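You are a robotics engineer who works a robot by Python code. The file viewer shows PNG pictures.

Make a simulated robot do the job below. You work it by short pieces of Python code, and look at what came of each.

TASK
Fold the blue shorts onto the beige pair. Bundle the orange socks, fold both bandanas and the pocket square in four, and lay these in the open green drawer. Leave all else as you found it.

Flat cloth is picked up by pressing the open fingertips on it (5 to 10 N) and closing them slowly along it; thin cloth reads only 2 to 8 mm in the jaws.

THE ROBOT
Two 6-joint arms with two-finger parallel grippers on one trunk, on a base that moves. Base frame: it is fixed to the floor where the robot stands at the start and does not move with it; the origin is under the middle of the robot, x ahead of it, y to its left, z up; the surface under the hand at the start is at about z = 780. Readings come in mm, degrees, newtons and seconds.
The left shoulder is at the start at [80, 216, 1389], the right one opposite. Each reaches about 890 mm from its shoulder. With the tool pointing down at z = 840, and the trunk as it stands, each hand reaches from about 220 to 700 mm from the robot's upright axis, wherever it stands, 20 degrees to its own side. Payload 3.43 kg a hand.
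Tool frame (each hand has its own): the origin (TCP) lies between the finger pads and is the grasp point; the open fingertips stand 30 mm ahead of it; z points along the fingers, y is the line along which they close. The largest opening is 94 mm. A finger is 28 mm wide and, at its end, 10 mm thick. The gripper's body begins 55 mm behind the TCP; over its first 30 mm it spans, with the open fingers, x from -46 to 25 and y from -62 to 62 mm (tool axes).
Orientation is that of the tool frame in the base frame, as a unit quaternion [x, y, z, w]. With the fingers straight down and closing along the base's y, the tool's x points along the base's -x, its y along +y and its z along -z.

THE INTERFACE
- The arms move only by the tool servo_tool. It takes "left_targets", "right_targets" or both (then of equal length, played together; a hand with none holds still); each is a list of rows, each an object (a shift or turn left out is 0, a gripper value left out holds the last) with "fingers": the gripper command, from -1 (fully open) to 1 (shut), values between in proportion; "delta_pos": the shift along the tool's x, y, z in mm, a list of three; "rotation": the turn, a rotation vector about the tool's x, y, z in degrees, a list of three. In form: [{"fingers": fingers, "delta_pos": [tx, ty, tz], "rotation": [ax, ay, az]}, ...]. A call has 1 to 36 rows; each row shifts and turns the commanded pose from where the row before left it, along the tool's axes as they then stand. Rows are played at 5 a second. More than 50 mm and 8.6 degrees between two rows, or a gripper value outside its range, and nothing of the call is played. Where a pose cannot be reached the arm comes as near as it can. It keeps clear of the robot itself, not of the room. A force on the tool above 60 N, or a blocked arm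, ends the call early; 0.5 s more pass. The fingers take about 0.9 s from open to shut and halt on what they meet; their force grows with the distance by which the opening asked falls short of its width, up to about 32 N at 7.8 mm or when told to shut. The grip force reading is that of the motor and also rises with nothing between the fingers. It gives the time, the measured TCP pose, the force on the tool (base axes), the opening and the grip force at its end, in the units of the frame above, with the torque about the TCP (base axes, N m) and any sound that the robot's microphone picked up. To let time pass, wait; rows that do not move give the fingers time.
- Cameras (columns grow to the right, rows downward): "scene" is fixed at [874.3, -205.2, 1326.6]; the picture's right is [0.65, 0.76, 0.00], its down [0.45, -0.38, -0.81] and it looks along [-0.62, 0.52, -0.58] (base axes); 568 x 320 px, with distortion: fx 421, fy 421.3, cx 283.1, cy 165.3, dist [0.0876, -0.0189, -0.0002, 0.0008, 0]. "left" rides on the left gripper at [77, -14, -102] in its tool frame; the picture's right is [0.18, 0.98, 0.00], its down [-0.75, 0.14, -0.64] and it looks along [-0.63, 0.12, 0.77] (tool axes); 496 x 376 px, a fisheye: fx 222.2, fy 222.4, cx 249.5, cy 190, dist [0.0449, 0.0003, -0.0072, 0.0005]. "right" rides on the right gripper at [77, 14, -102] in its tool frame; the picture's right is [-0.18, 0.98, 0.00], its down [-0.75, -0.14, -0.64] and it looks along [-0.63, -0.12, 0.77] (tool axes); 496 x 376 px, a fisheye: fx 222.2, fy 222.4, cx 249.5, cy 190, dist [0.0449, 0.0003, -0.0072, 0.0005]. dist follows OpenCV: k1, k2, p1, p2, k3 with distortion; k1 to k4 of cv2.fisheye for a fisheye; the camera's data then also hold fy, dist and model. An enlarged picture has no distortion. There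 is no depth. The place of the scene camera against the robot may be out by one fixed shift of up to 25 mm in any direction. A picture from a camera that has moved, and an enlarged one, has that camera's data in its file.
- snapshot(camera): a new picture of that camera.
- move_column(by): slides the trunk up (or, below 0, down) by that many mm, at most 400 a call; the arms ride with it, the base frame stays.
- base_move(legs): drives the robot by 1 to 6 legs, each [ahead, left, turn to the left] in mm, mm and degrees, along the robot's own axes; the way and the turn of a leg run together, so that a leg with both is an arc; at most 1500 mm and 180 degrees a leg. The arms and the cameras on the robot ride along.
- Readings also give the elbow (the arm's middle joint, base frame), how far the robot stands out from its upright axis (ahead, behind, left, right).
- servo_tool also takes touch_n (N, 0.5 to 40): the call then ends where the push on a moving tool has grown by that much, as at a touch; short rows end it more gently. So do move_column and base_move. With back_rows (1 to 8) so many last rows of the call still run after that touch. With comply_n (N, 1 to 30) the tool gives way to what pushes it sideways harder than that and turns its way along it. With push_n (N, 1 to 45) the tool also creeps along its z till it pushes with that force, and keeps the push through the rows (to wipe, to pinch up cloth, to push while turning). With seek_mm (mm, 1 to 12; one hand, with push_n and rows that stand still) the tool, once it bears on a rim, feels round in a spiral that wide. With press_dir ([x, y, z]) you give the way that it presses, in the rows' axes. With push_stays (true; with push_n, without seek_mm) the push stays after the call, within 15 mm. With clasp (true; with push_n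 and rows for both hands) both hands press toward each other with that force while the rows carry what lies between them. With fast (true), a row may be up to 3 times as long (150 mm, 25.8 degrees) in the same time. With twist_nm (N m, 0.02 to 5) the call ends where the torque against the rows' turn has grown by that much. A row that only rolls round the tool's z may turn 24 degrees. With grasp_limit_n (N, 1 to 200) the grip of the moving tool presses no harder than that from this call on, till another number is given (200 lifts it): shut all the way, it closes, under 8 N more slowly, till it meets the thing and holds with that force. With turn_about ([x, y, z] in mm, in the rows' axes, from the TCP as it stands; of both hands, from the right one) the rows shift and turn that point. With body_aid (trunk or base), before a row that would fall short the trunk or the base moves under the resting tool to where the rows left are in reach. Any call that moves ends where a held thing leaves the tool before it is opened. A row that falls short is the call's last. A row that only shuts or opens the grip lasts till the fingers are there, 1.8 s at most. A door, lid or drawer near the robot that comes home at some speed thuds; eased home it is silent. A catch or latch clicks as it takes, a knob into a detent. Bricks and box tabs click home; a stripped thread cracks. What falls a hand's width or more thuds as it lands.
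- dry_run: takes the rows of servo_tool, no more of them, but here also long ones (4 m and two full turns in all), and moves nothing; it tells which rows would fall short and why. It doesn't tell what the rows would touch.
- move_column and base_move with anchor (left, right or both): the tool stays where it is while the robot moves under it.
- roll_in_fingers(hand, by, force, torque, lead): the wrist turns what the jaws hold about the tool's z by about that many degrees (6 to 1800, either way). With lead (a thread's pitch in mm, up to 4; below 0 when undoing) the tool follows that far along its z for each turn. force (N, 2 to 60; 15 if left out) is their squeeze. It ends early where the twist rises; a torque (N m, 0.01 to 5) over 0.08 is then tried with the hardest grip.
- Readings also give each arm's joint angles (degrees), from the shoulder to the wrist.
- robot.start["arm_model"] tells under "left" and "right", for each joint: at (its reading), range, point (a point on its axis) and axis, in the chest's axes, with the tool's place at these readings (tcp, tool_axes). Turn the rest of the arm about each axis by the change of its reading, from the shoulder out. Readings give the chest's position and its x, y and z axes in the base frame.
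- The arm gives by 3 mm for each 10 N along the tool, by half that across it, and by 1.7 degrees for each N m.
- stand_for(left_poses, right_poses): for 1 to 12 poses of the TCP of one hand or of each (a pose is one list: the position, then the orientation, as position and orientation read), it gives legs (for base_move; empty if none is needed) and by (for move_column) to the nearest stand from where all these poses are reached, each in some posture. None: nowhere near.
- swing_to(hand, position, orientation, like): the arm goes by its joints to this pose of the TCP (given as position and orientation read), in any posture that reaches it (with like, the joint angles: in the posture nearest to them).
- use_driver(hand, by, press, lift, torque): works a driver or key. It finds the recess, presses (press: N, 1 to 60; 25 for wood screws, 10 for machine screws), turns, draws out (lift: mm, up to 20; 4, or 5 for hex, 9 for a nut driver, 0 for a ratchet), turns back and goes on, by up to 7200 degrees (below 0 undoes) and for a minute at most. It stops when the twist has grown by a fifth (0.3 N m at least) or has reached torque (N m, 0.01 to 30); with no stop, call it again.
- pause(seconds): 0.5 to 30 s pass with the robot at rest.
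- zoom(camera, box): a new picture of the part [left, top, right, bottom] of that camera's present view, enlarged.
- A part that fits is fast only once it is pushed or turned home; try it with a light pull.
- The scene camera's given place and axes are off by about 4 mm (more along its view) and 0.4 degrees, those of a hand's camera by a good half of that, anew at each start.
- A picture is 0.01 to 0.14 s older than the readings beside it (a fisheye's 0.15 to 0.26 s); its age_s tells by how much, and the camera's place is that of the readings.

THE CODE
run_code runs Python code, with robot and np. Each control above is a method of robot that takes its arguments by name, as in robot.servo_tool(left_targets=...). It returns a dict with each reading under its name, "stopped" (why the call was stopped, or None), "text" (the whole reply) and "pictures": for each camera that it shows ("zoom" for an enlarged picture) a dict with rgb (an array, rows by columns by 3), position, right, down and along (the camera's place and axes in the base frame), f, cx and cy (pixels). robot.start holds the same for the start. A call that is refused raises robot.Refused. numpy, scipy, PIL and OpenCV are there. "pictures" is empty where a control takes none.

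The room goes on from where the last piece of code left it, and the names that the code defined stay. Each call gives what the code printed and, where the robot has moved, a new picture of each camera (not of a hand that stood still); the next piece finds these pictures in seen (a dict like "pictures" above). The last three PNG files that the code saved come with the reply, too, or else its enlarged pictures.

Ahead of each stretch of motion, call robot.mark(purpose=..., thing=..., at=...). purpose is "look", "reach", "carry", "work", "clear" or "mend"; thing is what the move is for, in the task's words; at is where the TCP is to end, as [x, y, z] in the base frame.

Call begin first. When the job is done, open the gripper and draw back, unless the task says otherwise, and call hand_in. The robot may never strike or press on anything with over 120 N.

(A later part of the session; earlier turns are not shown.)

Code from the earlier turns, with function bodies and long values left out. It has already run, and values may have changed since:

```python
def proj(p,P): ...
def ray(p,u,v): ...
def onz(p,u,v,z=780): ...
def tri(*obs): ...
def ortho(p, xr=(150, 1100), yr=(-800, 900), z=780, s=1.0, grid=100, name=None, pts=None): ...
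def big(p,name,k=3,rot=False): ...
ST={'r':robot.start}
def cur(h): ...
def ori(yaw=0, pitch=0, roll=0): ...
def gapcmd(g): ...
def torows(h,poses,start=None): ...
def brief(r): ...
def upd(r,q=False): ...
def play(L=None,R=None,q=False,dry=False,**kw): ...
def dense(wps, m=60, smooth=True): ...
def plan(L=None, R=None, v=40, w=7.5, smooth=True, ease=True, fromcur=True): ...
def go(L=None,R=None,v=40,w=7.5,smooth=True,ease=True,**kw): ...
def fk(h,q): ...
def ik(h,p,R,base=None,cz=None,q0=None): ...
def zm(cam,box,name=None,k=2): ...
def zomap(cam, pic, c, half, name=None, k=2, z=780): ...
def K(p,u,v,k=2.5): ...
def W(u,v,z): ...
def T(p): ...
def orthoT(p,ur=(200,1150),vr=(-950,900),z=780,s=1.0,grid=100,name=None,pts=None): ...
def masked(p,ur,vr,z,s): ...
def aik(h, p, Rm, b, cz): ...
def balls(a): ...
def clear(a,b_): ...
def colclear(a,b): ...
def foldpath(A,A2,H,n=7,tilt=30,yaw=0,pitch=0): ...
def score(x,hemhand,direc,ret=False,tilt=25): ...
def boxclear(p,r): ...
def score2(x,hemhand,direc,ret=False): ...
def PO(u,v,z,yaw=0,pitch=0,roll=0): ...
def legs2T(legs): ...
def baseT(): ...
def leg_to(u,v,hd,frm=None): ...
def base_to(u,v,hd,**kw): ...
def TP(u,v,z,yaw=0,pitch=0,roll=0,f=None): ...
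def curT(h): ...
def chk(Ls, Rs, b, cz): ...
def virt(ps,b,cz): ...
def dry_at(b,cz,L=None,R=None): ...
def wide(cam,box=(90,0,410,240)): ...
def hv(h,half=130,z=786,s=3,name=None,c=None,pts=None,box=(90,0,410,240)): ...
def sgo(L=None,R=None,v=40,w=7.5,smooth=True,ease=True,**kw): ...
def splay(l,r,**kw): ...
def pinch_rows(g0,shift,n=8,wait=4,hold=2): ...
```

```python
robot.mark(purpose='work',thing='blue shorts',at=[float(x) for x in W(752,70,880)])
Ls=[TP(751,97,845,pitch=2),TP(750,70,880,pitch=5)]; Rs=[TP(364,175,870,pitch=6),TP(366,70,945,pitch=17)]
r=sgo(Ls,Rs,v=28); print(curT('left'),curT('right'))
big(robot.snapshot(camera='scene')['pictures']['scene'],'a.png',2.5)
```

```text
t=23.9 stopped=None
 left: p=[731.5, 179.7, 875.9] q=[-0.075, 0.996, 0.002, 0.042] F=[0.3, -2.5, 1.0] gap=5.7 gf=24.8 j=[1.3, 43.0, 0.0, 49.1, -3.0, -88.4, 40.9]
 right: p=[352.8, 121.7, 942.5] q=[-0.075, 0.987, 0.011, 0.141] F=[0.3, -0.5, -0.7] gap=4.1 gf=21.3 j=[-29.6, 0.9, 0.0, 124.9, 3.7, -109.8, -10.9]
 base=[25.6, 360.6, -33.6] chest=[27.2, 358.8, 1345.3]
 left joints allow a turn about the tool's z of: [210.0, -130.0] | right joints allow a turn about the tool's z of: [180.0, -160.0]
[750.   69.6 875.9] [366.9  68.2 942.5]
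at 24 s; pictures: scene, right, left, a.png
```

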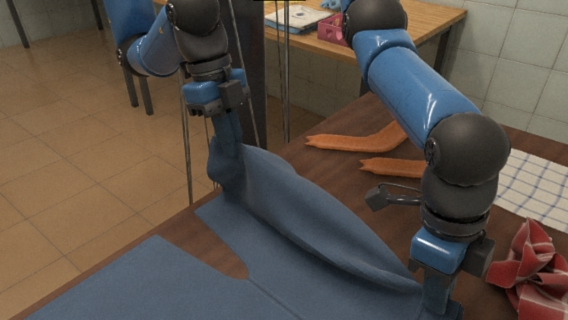

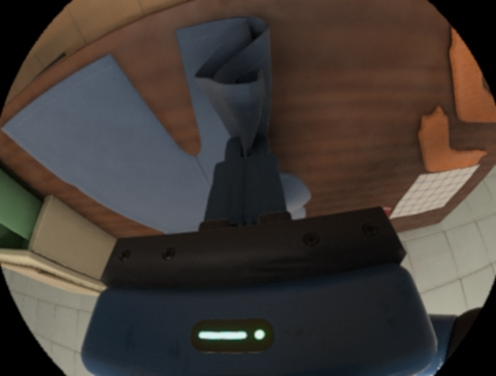

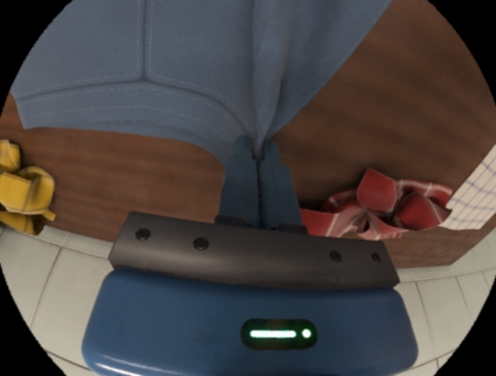

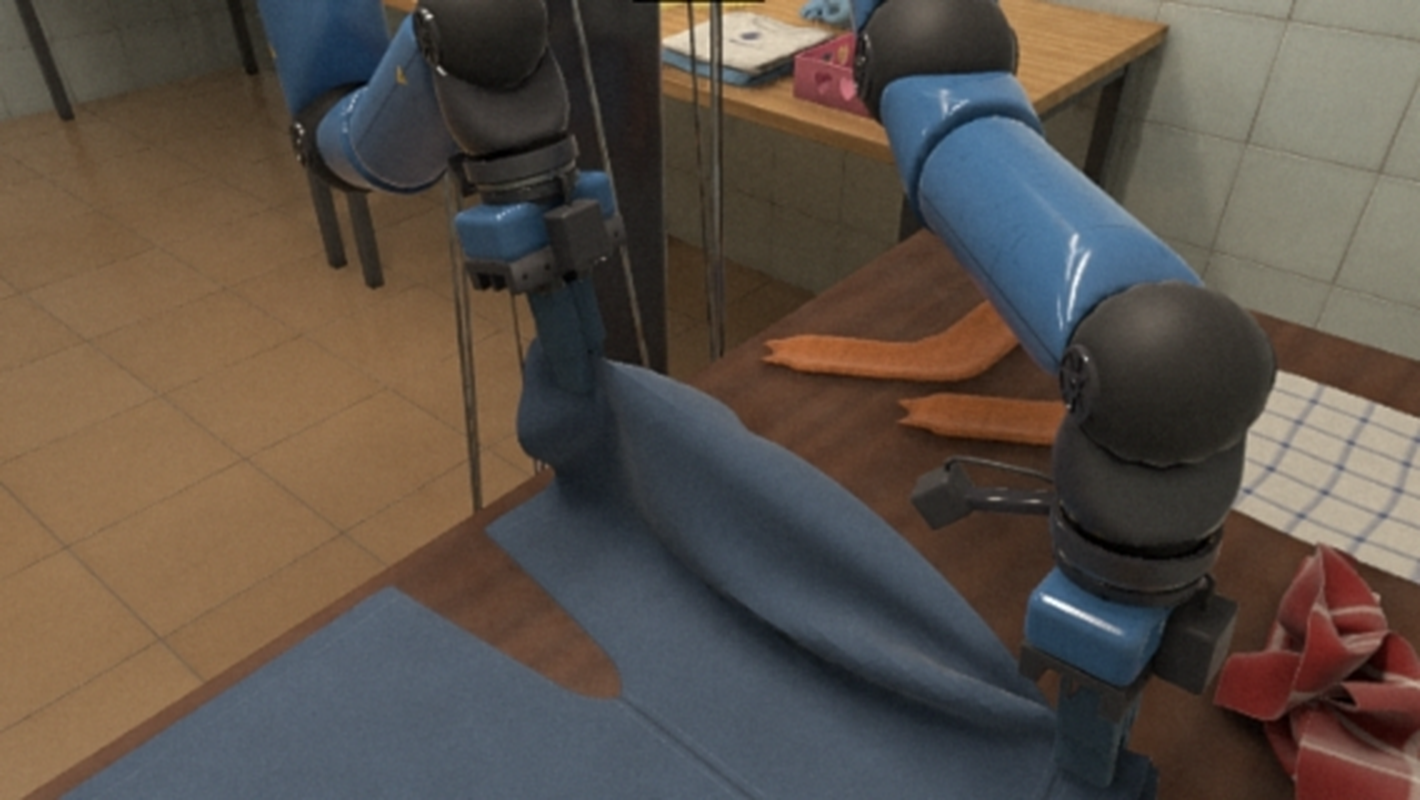

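```python
robot.mark(purpose='work',thing='blue shorts',at=[float(x) for x in W(752,-140,880)])
b=baseT(); r=base_to(b[0]+2,b[1]-208,b[2]); print(curT('left'),curT('right'))
a=hv('left',half=200,s=2.2);b=hv('right',half=240,s=2)
big(robot.snapshot(camera='scene')['pictures']['scene'],'a.png',2.5)
```

```text
t=26.9 stopped=None
 left: p=[767.3, -26.2, 876.1] q=[-0.076, 0.996, 0.002, 0.042] F=[0.6, -1.6, -0.7] gap=5.7 gf=24.6 j=[1.3, 43.0, 0.0, 49.1, -3.0, -88.4, 40.9]
 right: p=[388.6, -84.4, 942.6] q=[-0.076, 0.987, 0.012, 0.144] F=[1.1, -0.6, 0.5] gap=4.1 gf=21.0 j=[-29.6, 0.8, 0.0, 125.1, 3.9, -109.5, -10.8]
 base=[63.1, 150.8, -33.4] chest=[62.7, 151.8, 1345.3]
baseT [ 84.7 139.8 -41.9]
[ 755.  -139.3  876.1] [ 371.9 -140.9  942.6]
at 27 s; pictures: scene, right, left, left.png, right.png, a.png
```

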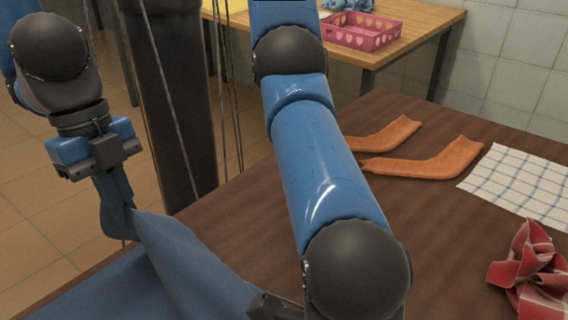

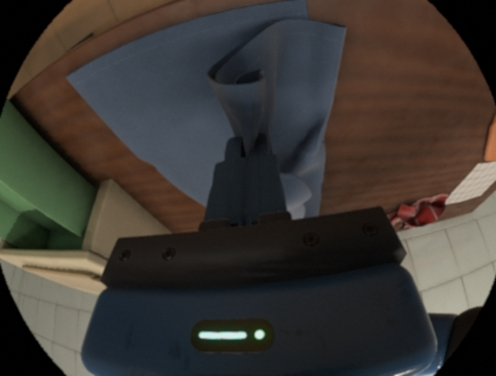

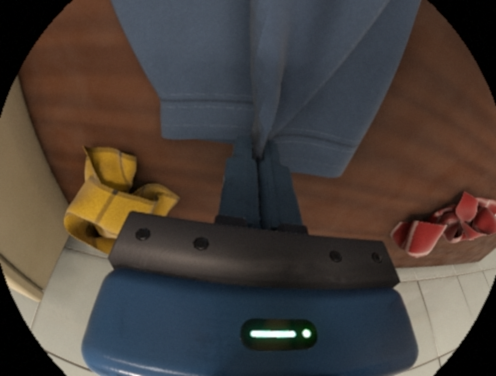

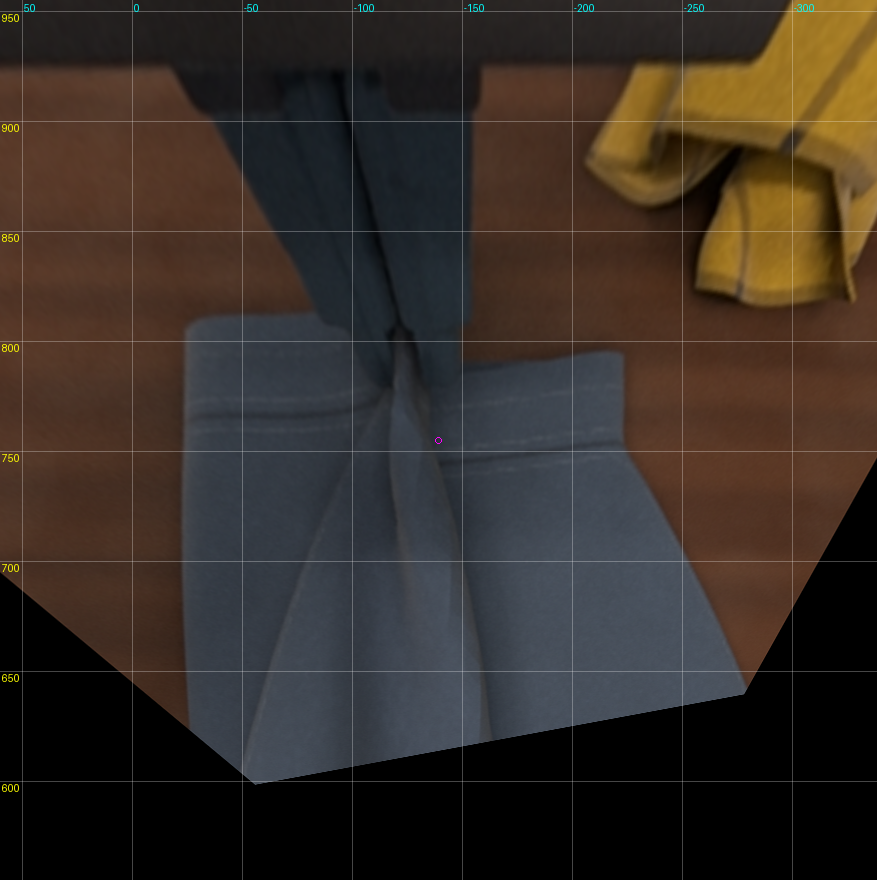

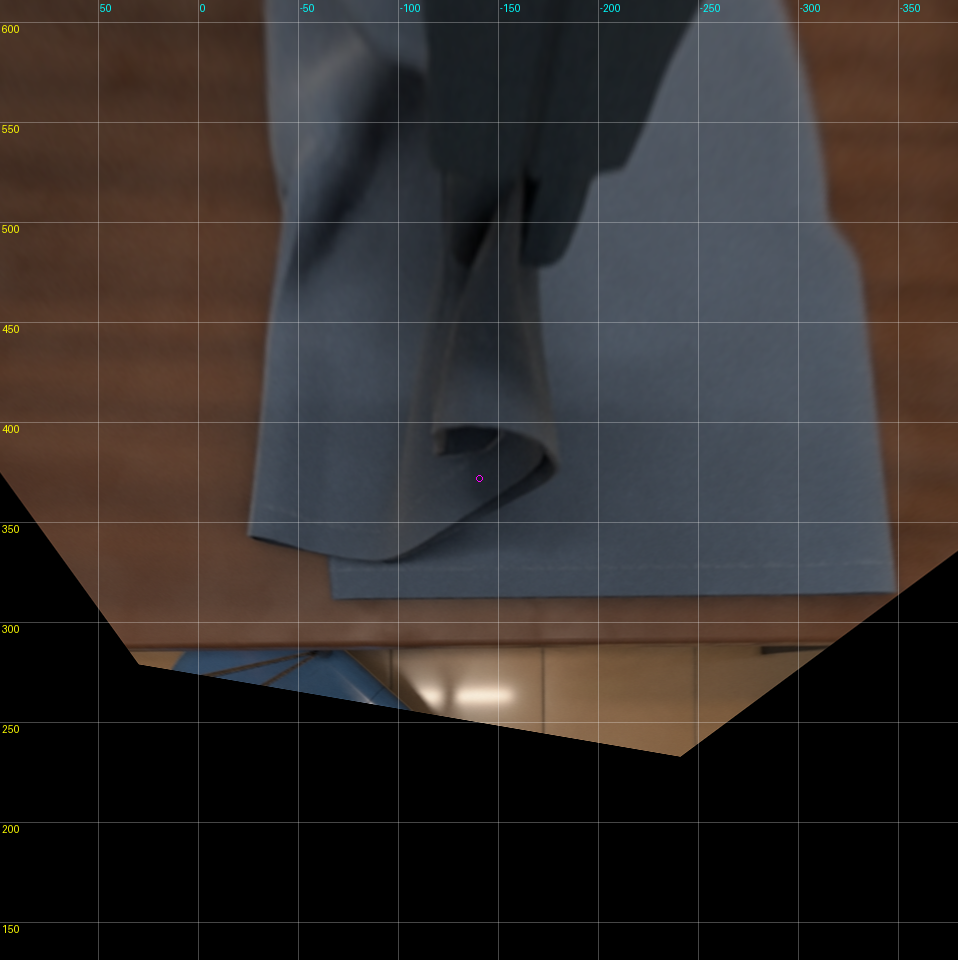

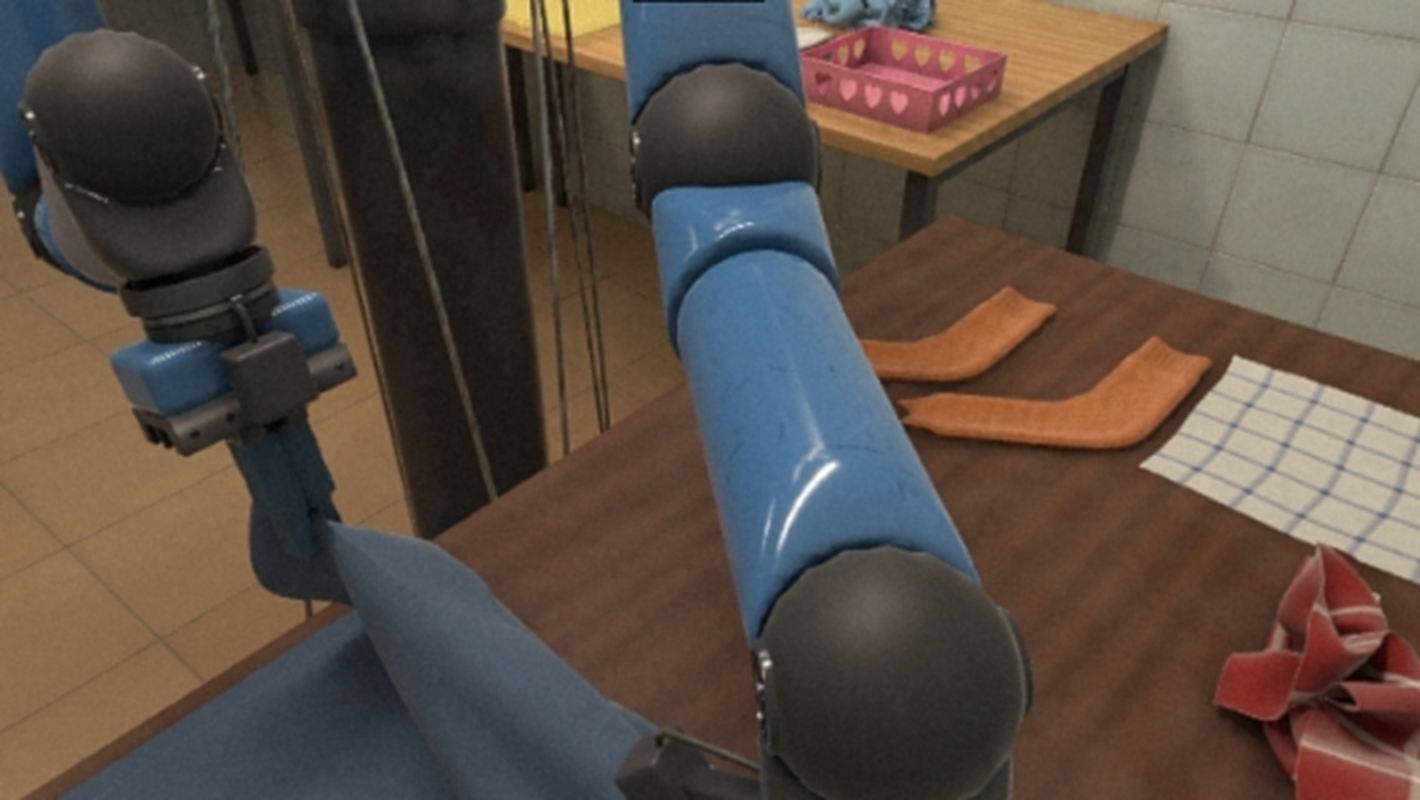

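```python
robot.mark(purpose='work',thing='blue shorts',at=[float(x) for x in W(375,-282,826)])
r=upd(robot.move_column(by=-42),q=True); print(curT('left'),curT('right'))
Ls=[TP(752,-158,832,pitch=11,roll=5),TP(750,-168,824,pitch=15,roll=10)]; Rs=[TP(373,-225,880,pitch=10,roll=12),TP(374,-284,826,pitch=2,roll=22)]
chk(Ls,Rs,baseT(),ST['r']['chest position'][2])
r=sgo(Ls,Rs,v=25); print(curT('left'),curT('right'))
```

```text
[ 755.1 -138.6  835.5] [ 371.5 -140.3  901.3]
L [ 752. -158.  832.] [-3. 51. 39. 85.] vio 0 R [ 373. -225.  880.] [ 12.  15. 105. 116.] vio 12 arm-arm 191 col 85 box 133
L [ 750. -168.  824.] [-6. 55. 28. 81.] vio 0 R [ 374. -284.  826.] [  4.  24.  81. 116.] vio 11 arm-arm 207 col 123 box 39
Traceback (most recent call last):
  File "code29", line 6, in <module>
    r=sgo(Ls,Rs,v=25); print(curT('left'),curT('right'))
  File "code25", line 3, in sgo
    l,r=plan(L,R,v,w,smooth,ease); return splay(l,r,**kw)
                                          ~~~~~^^^^^^^^^^
  File "code25", line 11, in splay
    if 'every row is in reach' not in t: raise RuntimeError(t)
                                         ^^^^^^^^^^^^^^^^^^^^^
RuntimeError: right hand would fall short: row 5 (row 5: joint 5 at its end (1 is at the shoulder); short by 23.0 mm and 4.0 degrees; the last pose is in reach with the trunk moved by 50.0 mm; with body_aid the robot looks for a place from which the rows are in reach)
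at 28 s; pictures: scene, right, left
```

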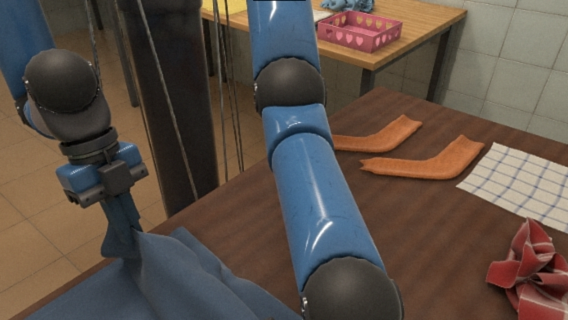

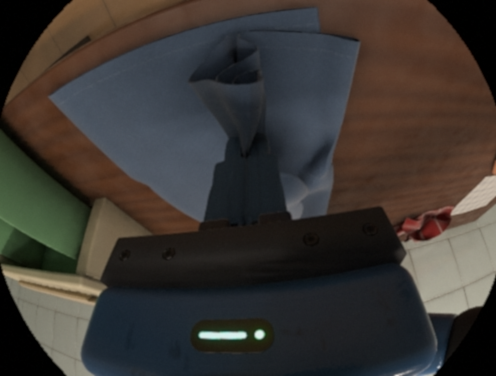

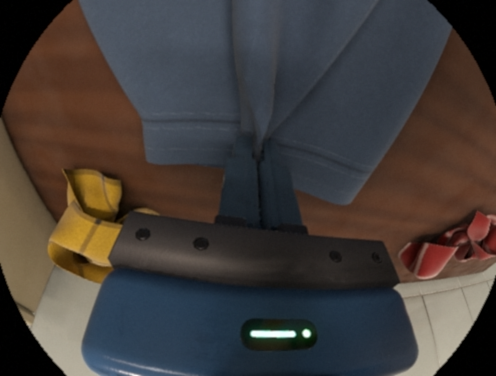

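```python
Ls=[TP(750,-156,832,pitch=11,roll=4),TP(747,-166,824,pitch=15,roll=8)]; Rs=[TP(371,-225,870,pitch=13,roll=8),TP(370,-282,826,pitch=8,roll=17)]
r=sgo(Ls,Rs,v=25); print(curT('left'),curT('right'))
a=hv('left',half=200,s=2.2);b=hv('right',half=240,s=2)
```

```text
t=30.4 stopped=None
 left: p=[763.1, -54.4, 824.5] q=[-0.081, 0.986, 0.078, 0.123] F=[-1.2, -2.6, 3.6] gap=5.9 gf=25.0 j=[-5.5, 46.5, 0.0, 39.3, -16.5, -82.1, 50.2]
 right: p=[407.7, -224.2, 826.1] q=[-0.082, 0.983, 0.152, 0.06] F=[1.6, 1.2, 0.4] gap=4.1 gf=21.7 j=[-3.7, 13.8, 0.0, 93.7, 19.6, -110.7, -32.8]
 base=[63.1, 151.0, -33.4] chest=[62.1, 153.0, 1303.4]
 left joints allow a turn about the tool's z of: [220.0, -120.0] | right joints allow a turn about the tool's z of: [200.0, -140.0]
[ 746.7 -166.6  824.5] [ 370.1 -282.   826.1]
at 31 s; pictures: scene, right, left, left.png, right.png
```

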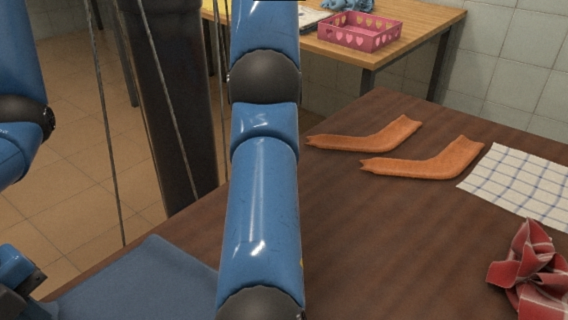

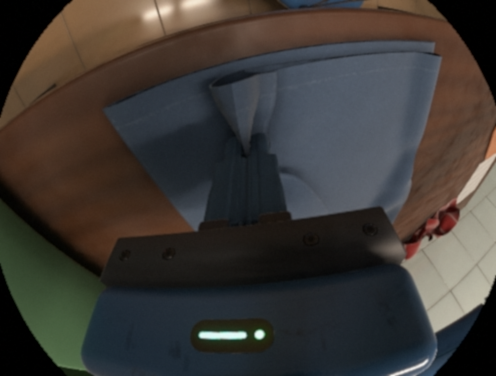

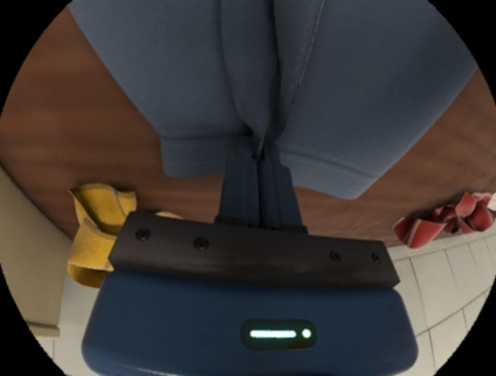

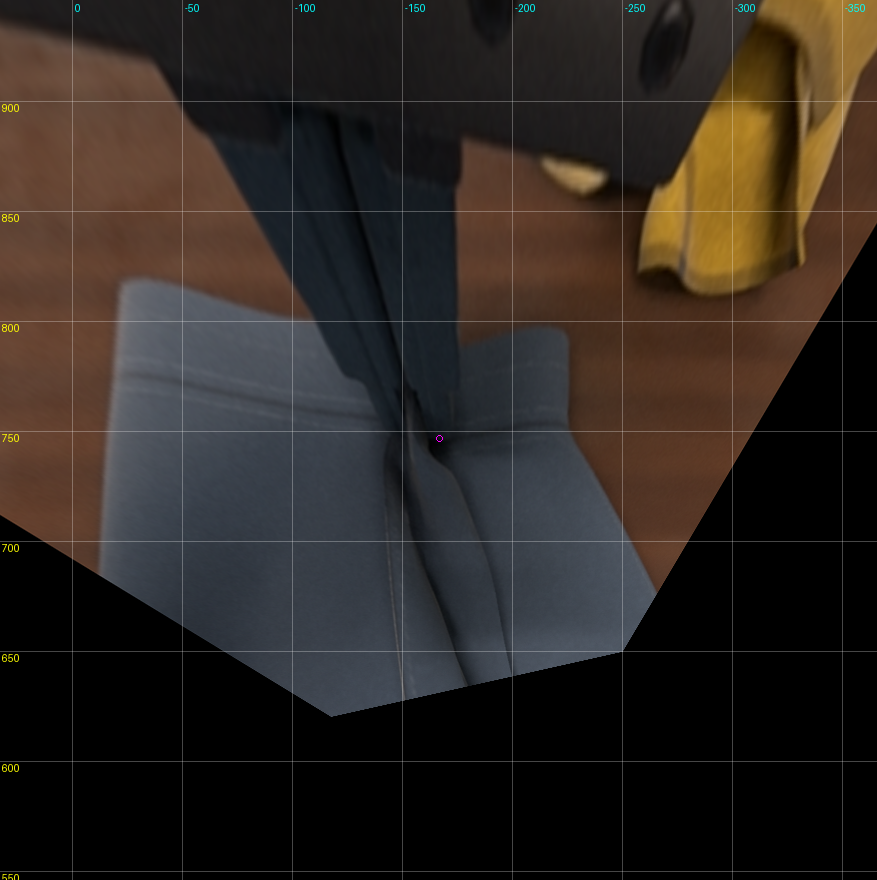

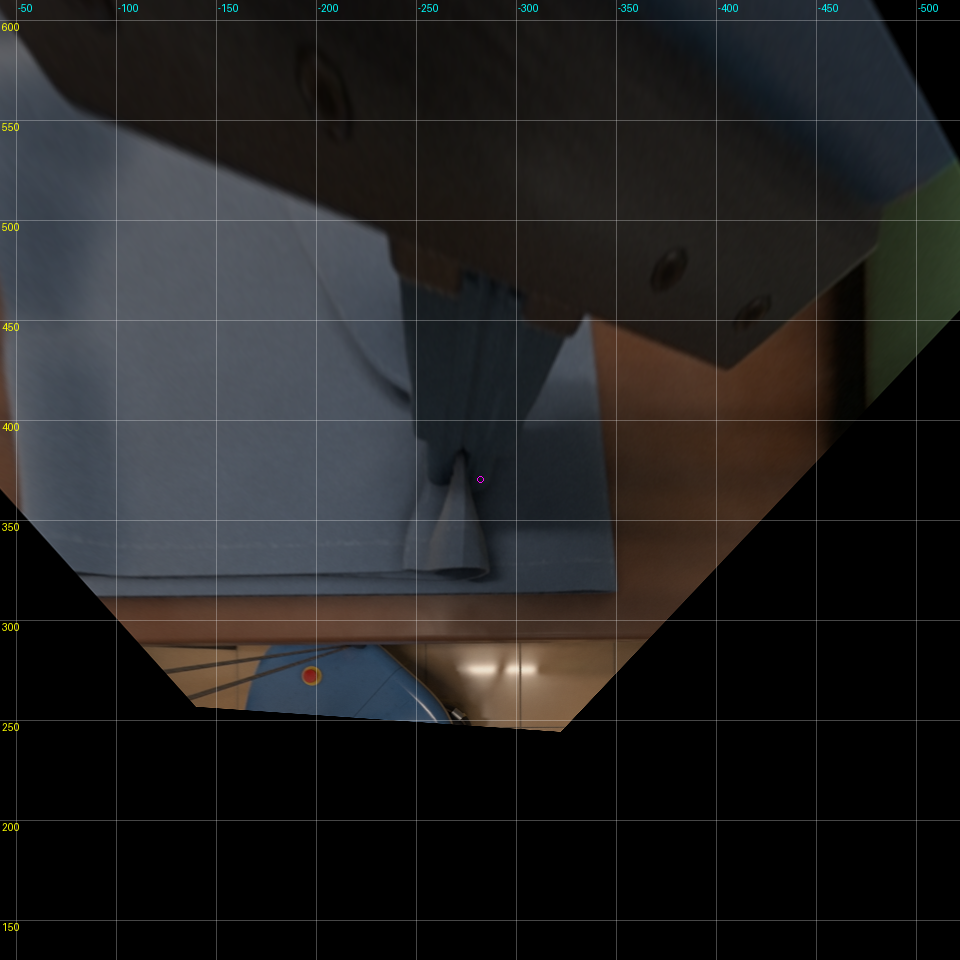

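```python
robot.mark(purpose='clear',thing='blue shorts',at=[float(x) for x in W(700,-200,930)])
def seq(*ps): return list(ps)
Ls=[TP(746,-172,828,pitch=16,roll=5,f=gapcmd(20)),TP(745,-180,829,pitch=17,roll=2,f=gapcmd(38)),TP(744,-190,830,pitch=18,f=gapcmd(50)),TP(743,-205,830,pitch=20),TP(742,-222,831,pitch=22),TP(740,-232,845,pitch=23),TP(725,-228,885,pitch=23),TP(700,-210,915,pitch=20),TP(685,-195,930,pitch=17)]
Rs=[TP(370,-288,829,pitch=8,roll=13,f=gapcmd(20)),TP(370,-296,829,pitch=8,roll=9,f=gapcmd(38)),TP(370,-306,829,pitch=8,roll=5,f=gapcmd(50)),TP(370,-322,829,pitch=8,roll=2),TP(370,-340,830,pitch=8),TP(372,-350,848,pitch=10),TP(380,-340,885,pitch=14),TP(392,-320,915,pitch=19),TP(400,-305,930,pitch=22)]
r=splay(Ls,Rs); print(curT('left'),curT('right'))
```

```text
t=32.9 stopped=None
 left: p=[706.5, -91.4, 927.8] q=[-0.073, 0.986, 0.012, 0.148] F=[1.2, -2.0, -0.3] gap=49.7 gf=0.0 j=[-10.8, 37.2, 0.0, 75.1, -13.9, -101.5, 48.7]
 right: p=[441.5, -242.7, 928.7] q=[-0.075, 0.979, 0.014, 0.188] F=[0.3, -1.3, 1.2] gap=49.7 gf=0.1 j=[-6.4, 13.9, 0.0, 112.6, 13.2, -108.2, -29.7]
 base=[63.1, 151.0, -33.4] chest=[62.8, 152.1, 1303.4]
 left joints allow a turn about the tool's z of: [220.0, -120.0] | right joints allow a turn about the tool's z of: [200.0, -140.0]
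[ 685.2 -194.8  927.8] [ 400.8 -305.3  928.7]
at 33 s; pictures: scene, right, left
```

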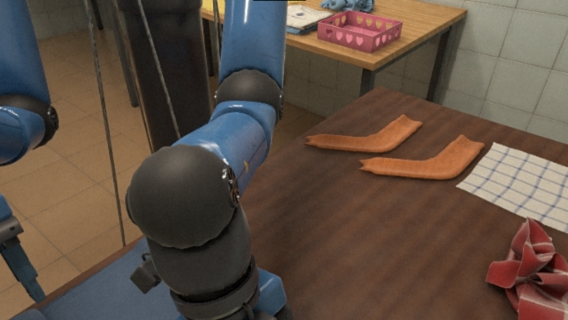

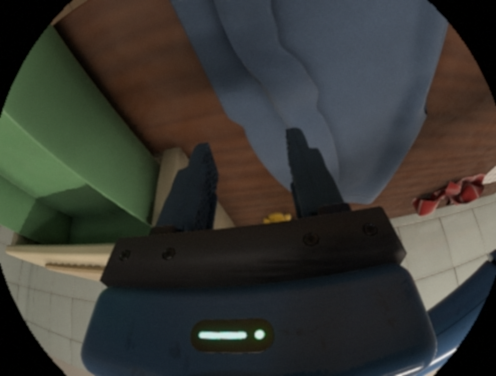

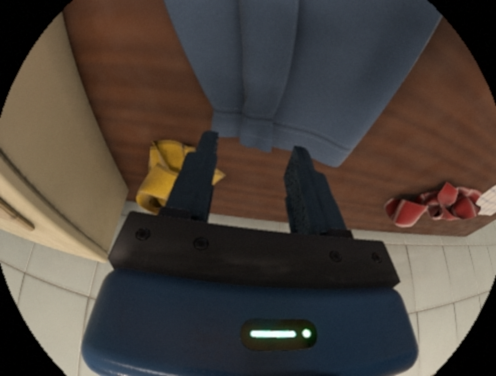

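```python
zl_=zm('left',[0,0,496,200]); zr_=zm('right',[100,0,496,200])
orthoT(zl_,(280,860),(-400,40),z=792,s=2,grid=50,name='a.png');orthoT(zr_,(280,860),(-400,40),z=792,s=2,grid=50,name='b.png')
zz=zm('right',[160,0,400,200],'c.png',2)
```

```text
at 33 s; pictures: a.png, b.png, c.png
```

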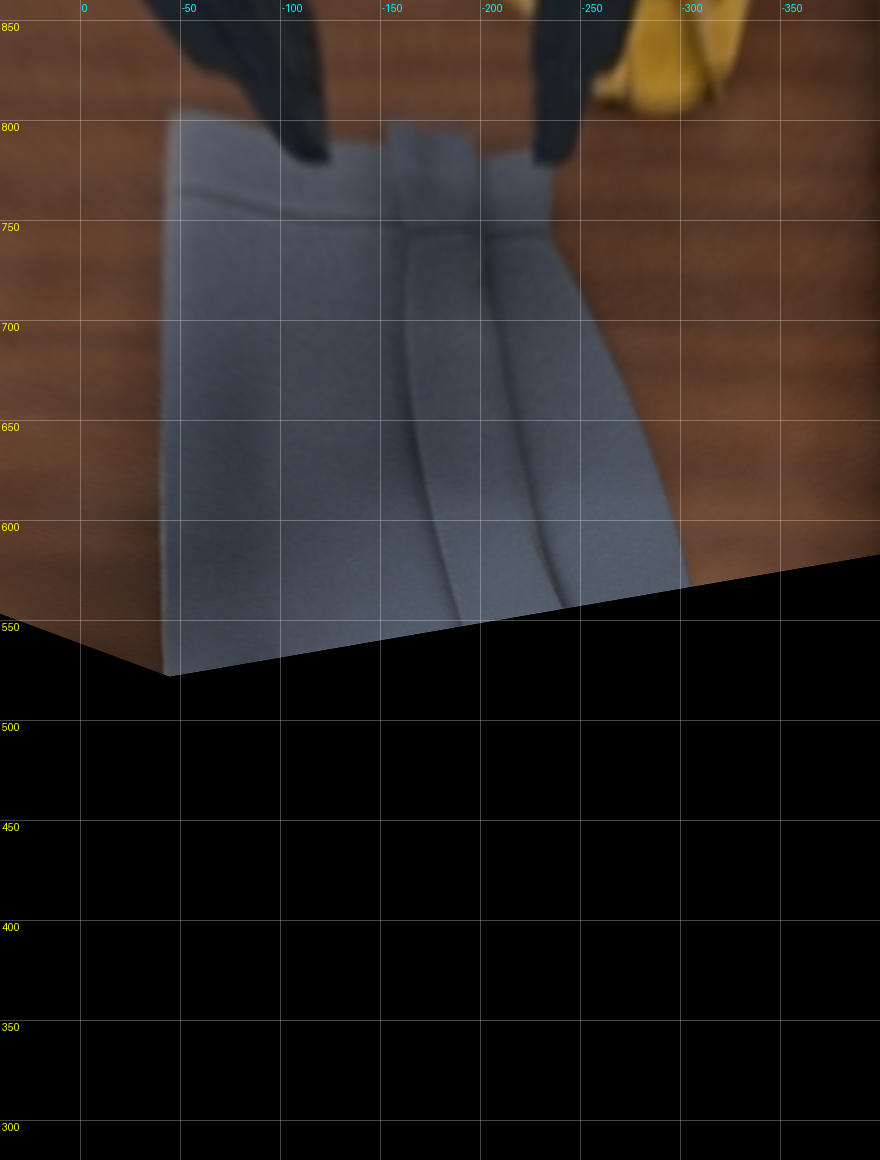

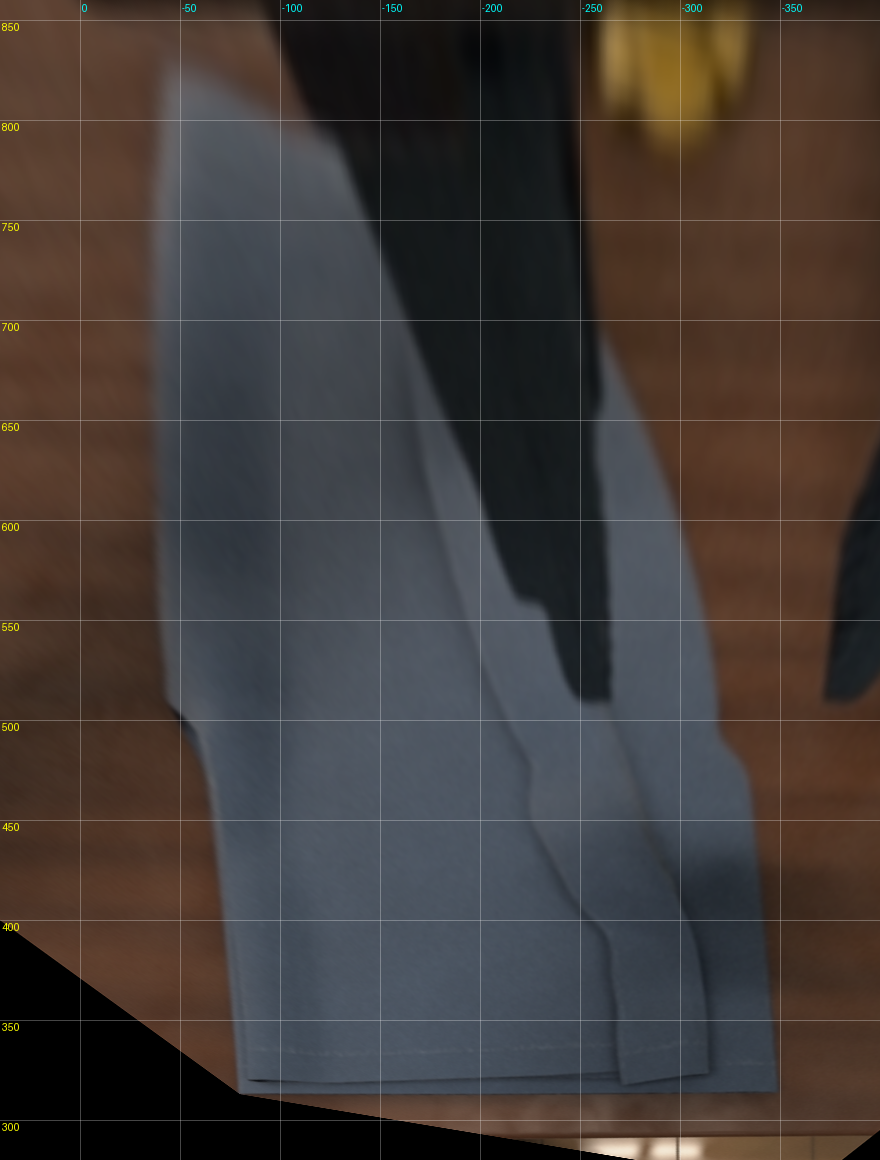

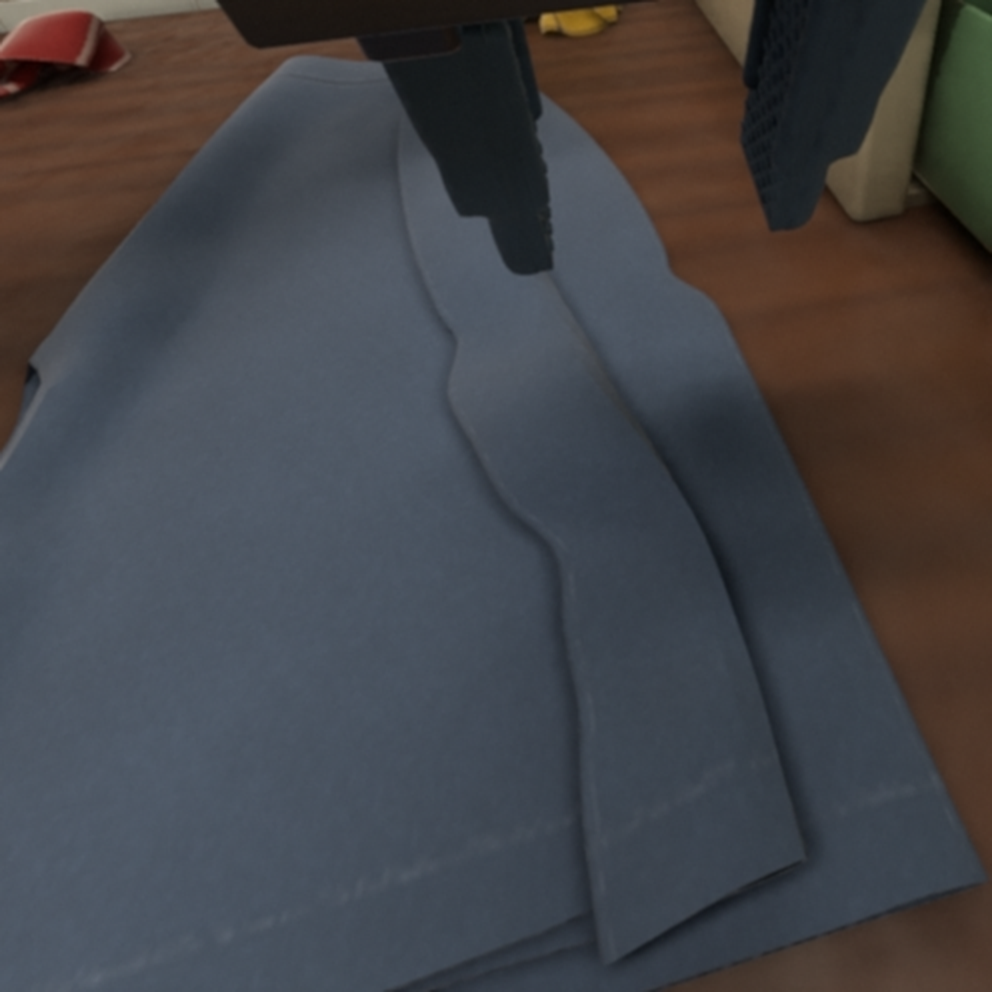

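```python
robot.mark(purpose='mend',thing='blue shorts',at=[float(x) for x in W(395,-205,819)])
# right hand rides along to v=-430: check it clears the drawer first
b=baseT(); print(b)
Ls=[TP(665,-120,900,yaw=-45,pitch=5,f=-1)]; Rs=[TP(395,-150,900,yaw=-50,pitch=12,f=-1)]
chk(Ls,Rs,b,1303)
b2=(85,10,-38)
chk([TP(668,-135,819,yaw=-80),TP(690,-290,819,yaw=-80)],[TP(392,-205,819,yaw=-78),TP(412,-352,819,yaw=-78)],b2,1303)
dry_at(b2,1303,[TP(668,-135,860,yaw=-80),TP(668,-135,819,yaw=-80),TP(690,-290,819,yaw=-80)],[TP(392,-205,850,yaw=-78),TP(392,-205,819,yaw=-78),TP(412,-352,819,yaw=-78)])
```

```text
[ 84.7 140.  -41.9]
L [ 665. -120.  900.] [ -2.  34.  81. 110.] vio 0 R [ 395. -150.  900.] [ 35.  14. 111. 116.] vio 11 arm-arm 100 col 53 box 242
L [ 668. -135.  819.] [  4.  25.  81. 106.] vio 0 R [ 392. -205.  819.] [ 39.  11. 100. 111.] vio 0 arm-arm 85 col 48 box 163
L [ 690. -290.  819.] [-8. 48. 43. 91.] vio 0 R [ 412. -352.  819.] [ 18.  17.  92. 109.] vio 0 arm-arm 133 col 82 box 22
right hand would fall short: row 1 (row 1: joint 5 at its end (1 is at the shoulder); short by 30.0 mm and 11.0 degrees; another posture of the arm reaches the last pose; with body_aid the robot looks for a place from which the rows are in reach)
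at 33 s; pictures: scene
```

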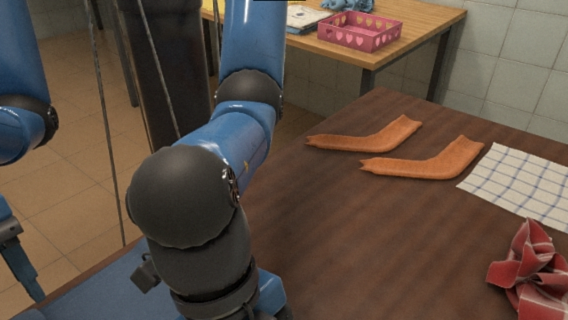

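```python
robot.mark(purpose='mend',thing='blue shorts',at=[float(x) for x in W(392,-200,850)])
upd(robot.move_column(by=42),q=True)
Ls=[TP(675,-80,930,yaw=-40,pitch=8,f=-1),TP(668,10,865,yaw=-80)]; Rs=[TP(398,-180,915,yaw=-35,pitch=16,f=-1),TP(392,-60,855,yaw=-78,pitch=2)]
r=sgo(Ls,Rs,q=True)
b=baseT(); r=base_to(b[0],b[1]-142,b[2]); print(curT('left'),curT('right'))
a=hv('left',half=130,s=3,z=790);b=hv('right',half=130,s=3,z=790)
```

```text
t=39.3 stopped=None
 left: p=[680.4, -37.4, 865.5] q=[0.586, 0.81, 0.002, 0.002] F=[-0.3, 0.3, -0.7] gap=94.0 gf=0.0 j=[9.7, 15.9, 0.0, 92.3, -0.1, -107.9, -47.8]
 right: p=[416.9, -145.1, 855.7] q=[0.573, 0.819, -0.01, 0.014] F=[0.6, -0.5, 0.4] gap=93.4 gf=0.2 j=[-44.8, 6.8, 0.0, 102.7, -2.1, -109.2, 80.3]
 base=[84.3, 13.4, -33.6] chest=[84.0, 10.5, 1345.3]
baseT [ 85.4   0.8 -42.1]
[ 667.4 -137.6  865.5] [ 390.9 -205.1  855.7]
at 39 s; pictures: scene, right, left, left.png, right.png
```

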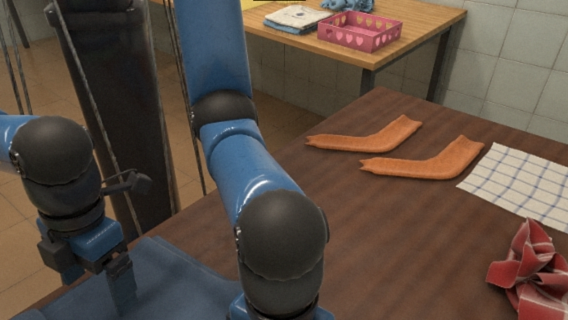

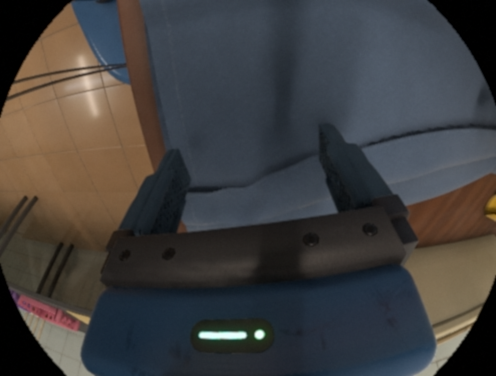

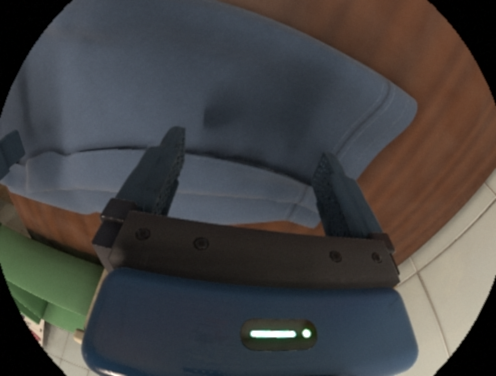

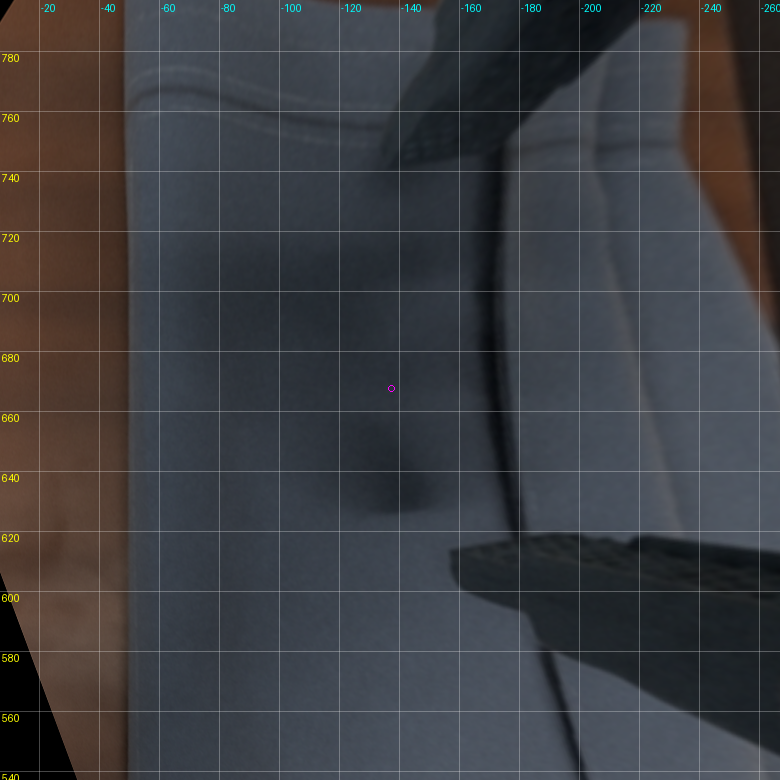

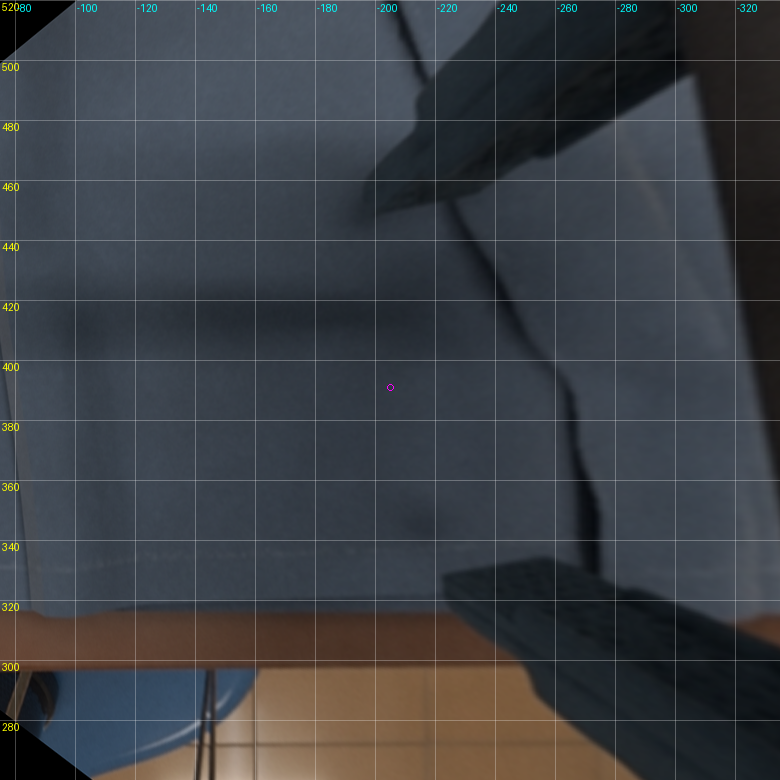

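```python
robot.mark(purpose='mend',thing='blue shorts',at=[float(x) for x in W(405,-290,818.5)])
Ls=[TP(675,-140,830,yaw=-80),TP(676,-150,818.5,yaw=-80),TP(686,-215,818.5,yaw=-80)]; Rs=[TP(392,-203,830,yaw=-78),TP(393,-210,818.5,yaw=-78),TP(404,-285,818.5,yaw=-78)]
r=sgo(Ls,Rs,v=14); print(curT('left'),curT('right'))
zm('left',[100,50,400,230],'a.png',1.8);zm('right',[100,50,400,230],'b.png',1.8)
```

```text
t=41.8 stopped=None
 left: p=[710.0, -110.9, 819.3] q=[0.586, 0.81, 0.002, 0.002] F=[0.8, -0.9, 0.3] gap=94.0 gf=0.1 j=[3.4, 25.4, 0.0, 69.6, -0.2, -94.7, -41.4]
 right: p=[441.8, -221.3, 818.5] q=[0.57, 0.822, -0.001, 0.001] F=[0.1, -0.5, 1.2] gap=93.4 gf=0.1 j=[-32.6, 8.9, 0.0, 93.2, -0.2, -102.0, 68.3]
 base=[84.3, 13.7, -33.6] chest=[83.9, 11.3, 1345.3]
 left joints allow a turn about the tool's z of: [130.0, -210.0] | right joints allow a turn about the tool's z of: [100.0, -240.0]
[ 685.8 -214.6  819.3] [ 404.2 -284.2  818.5]
at 43 s; pictures: scene, right, left, a.png, b.png
```

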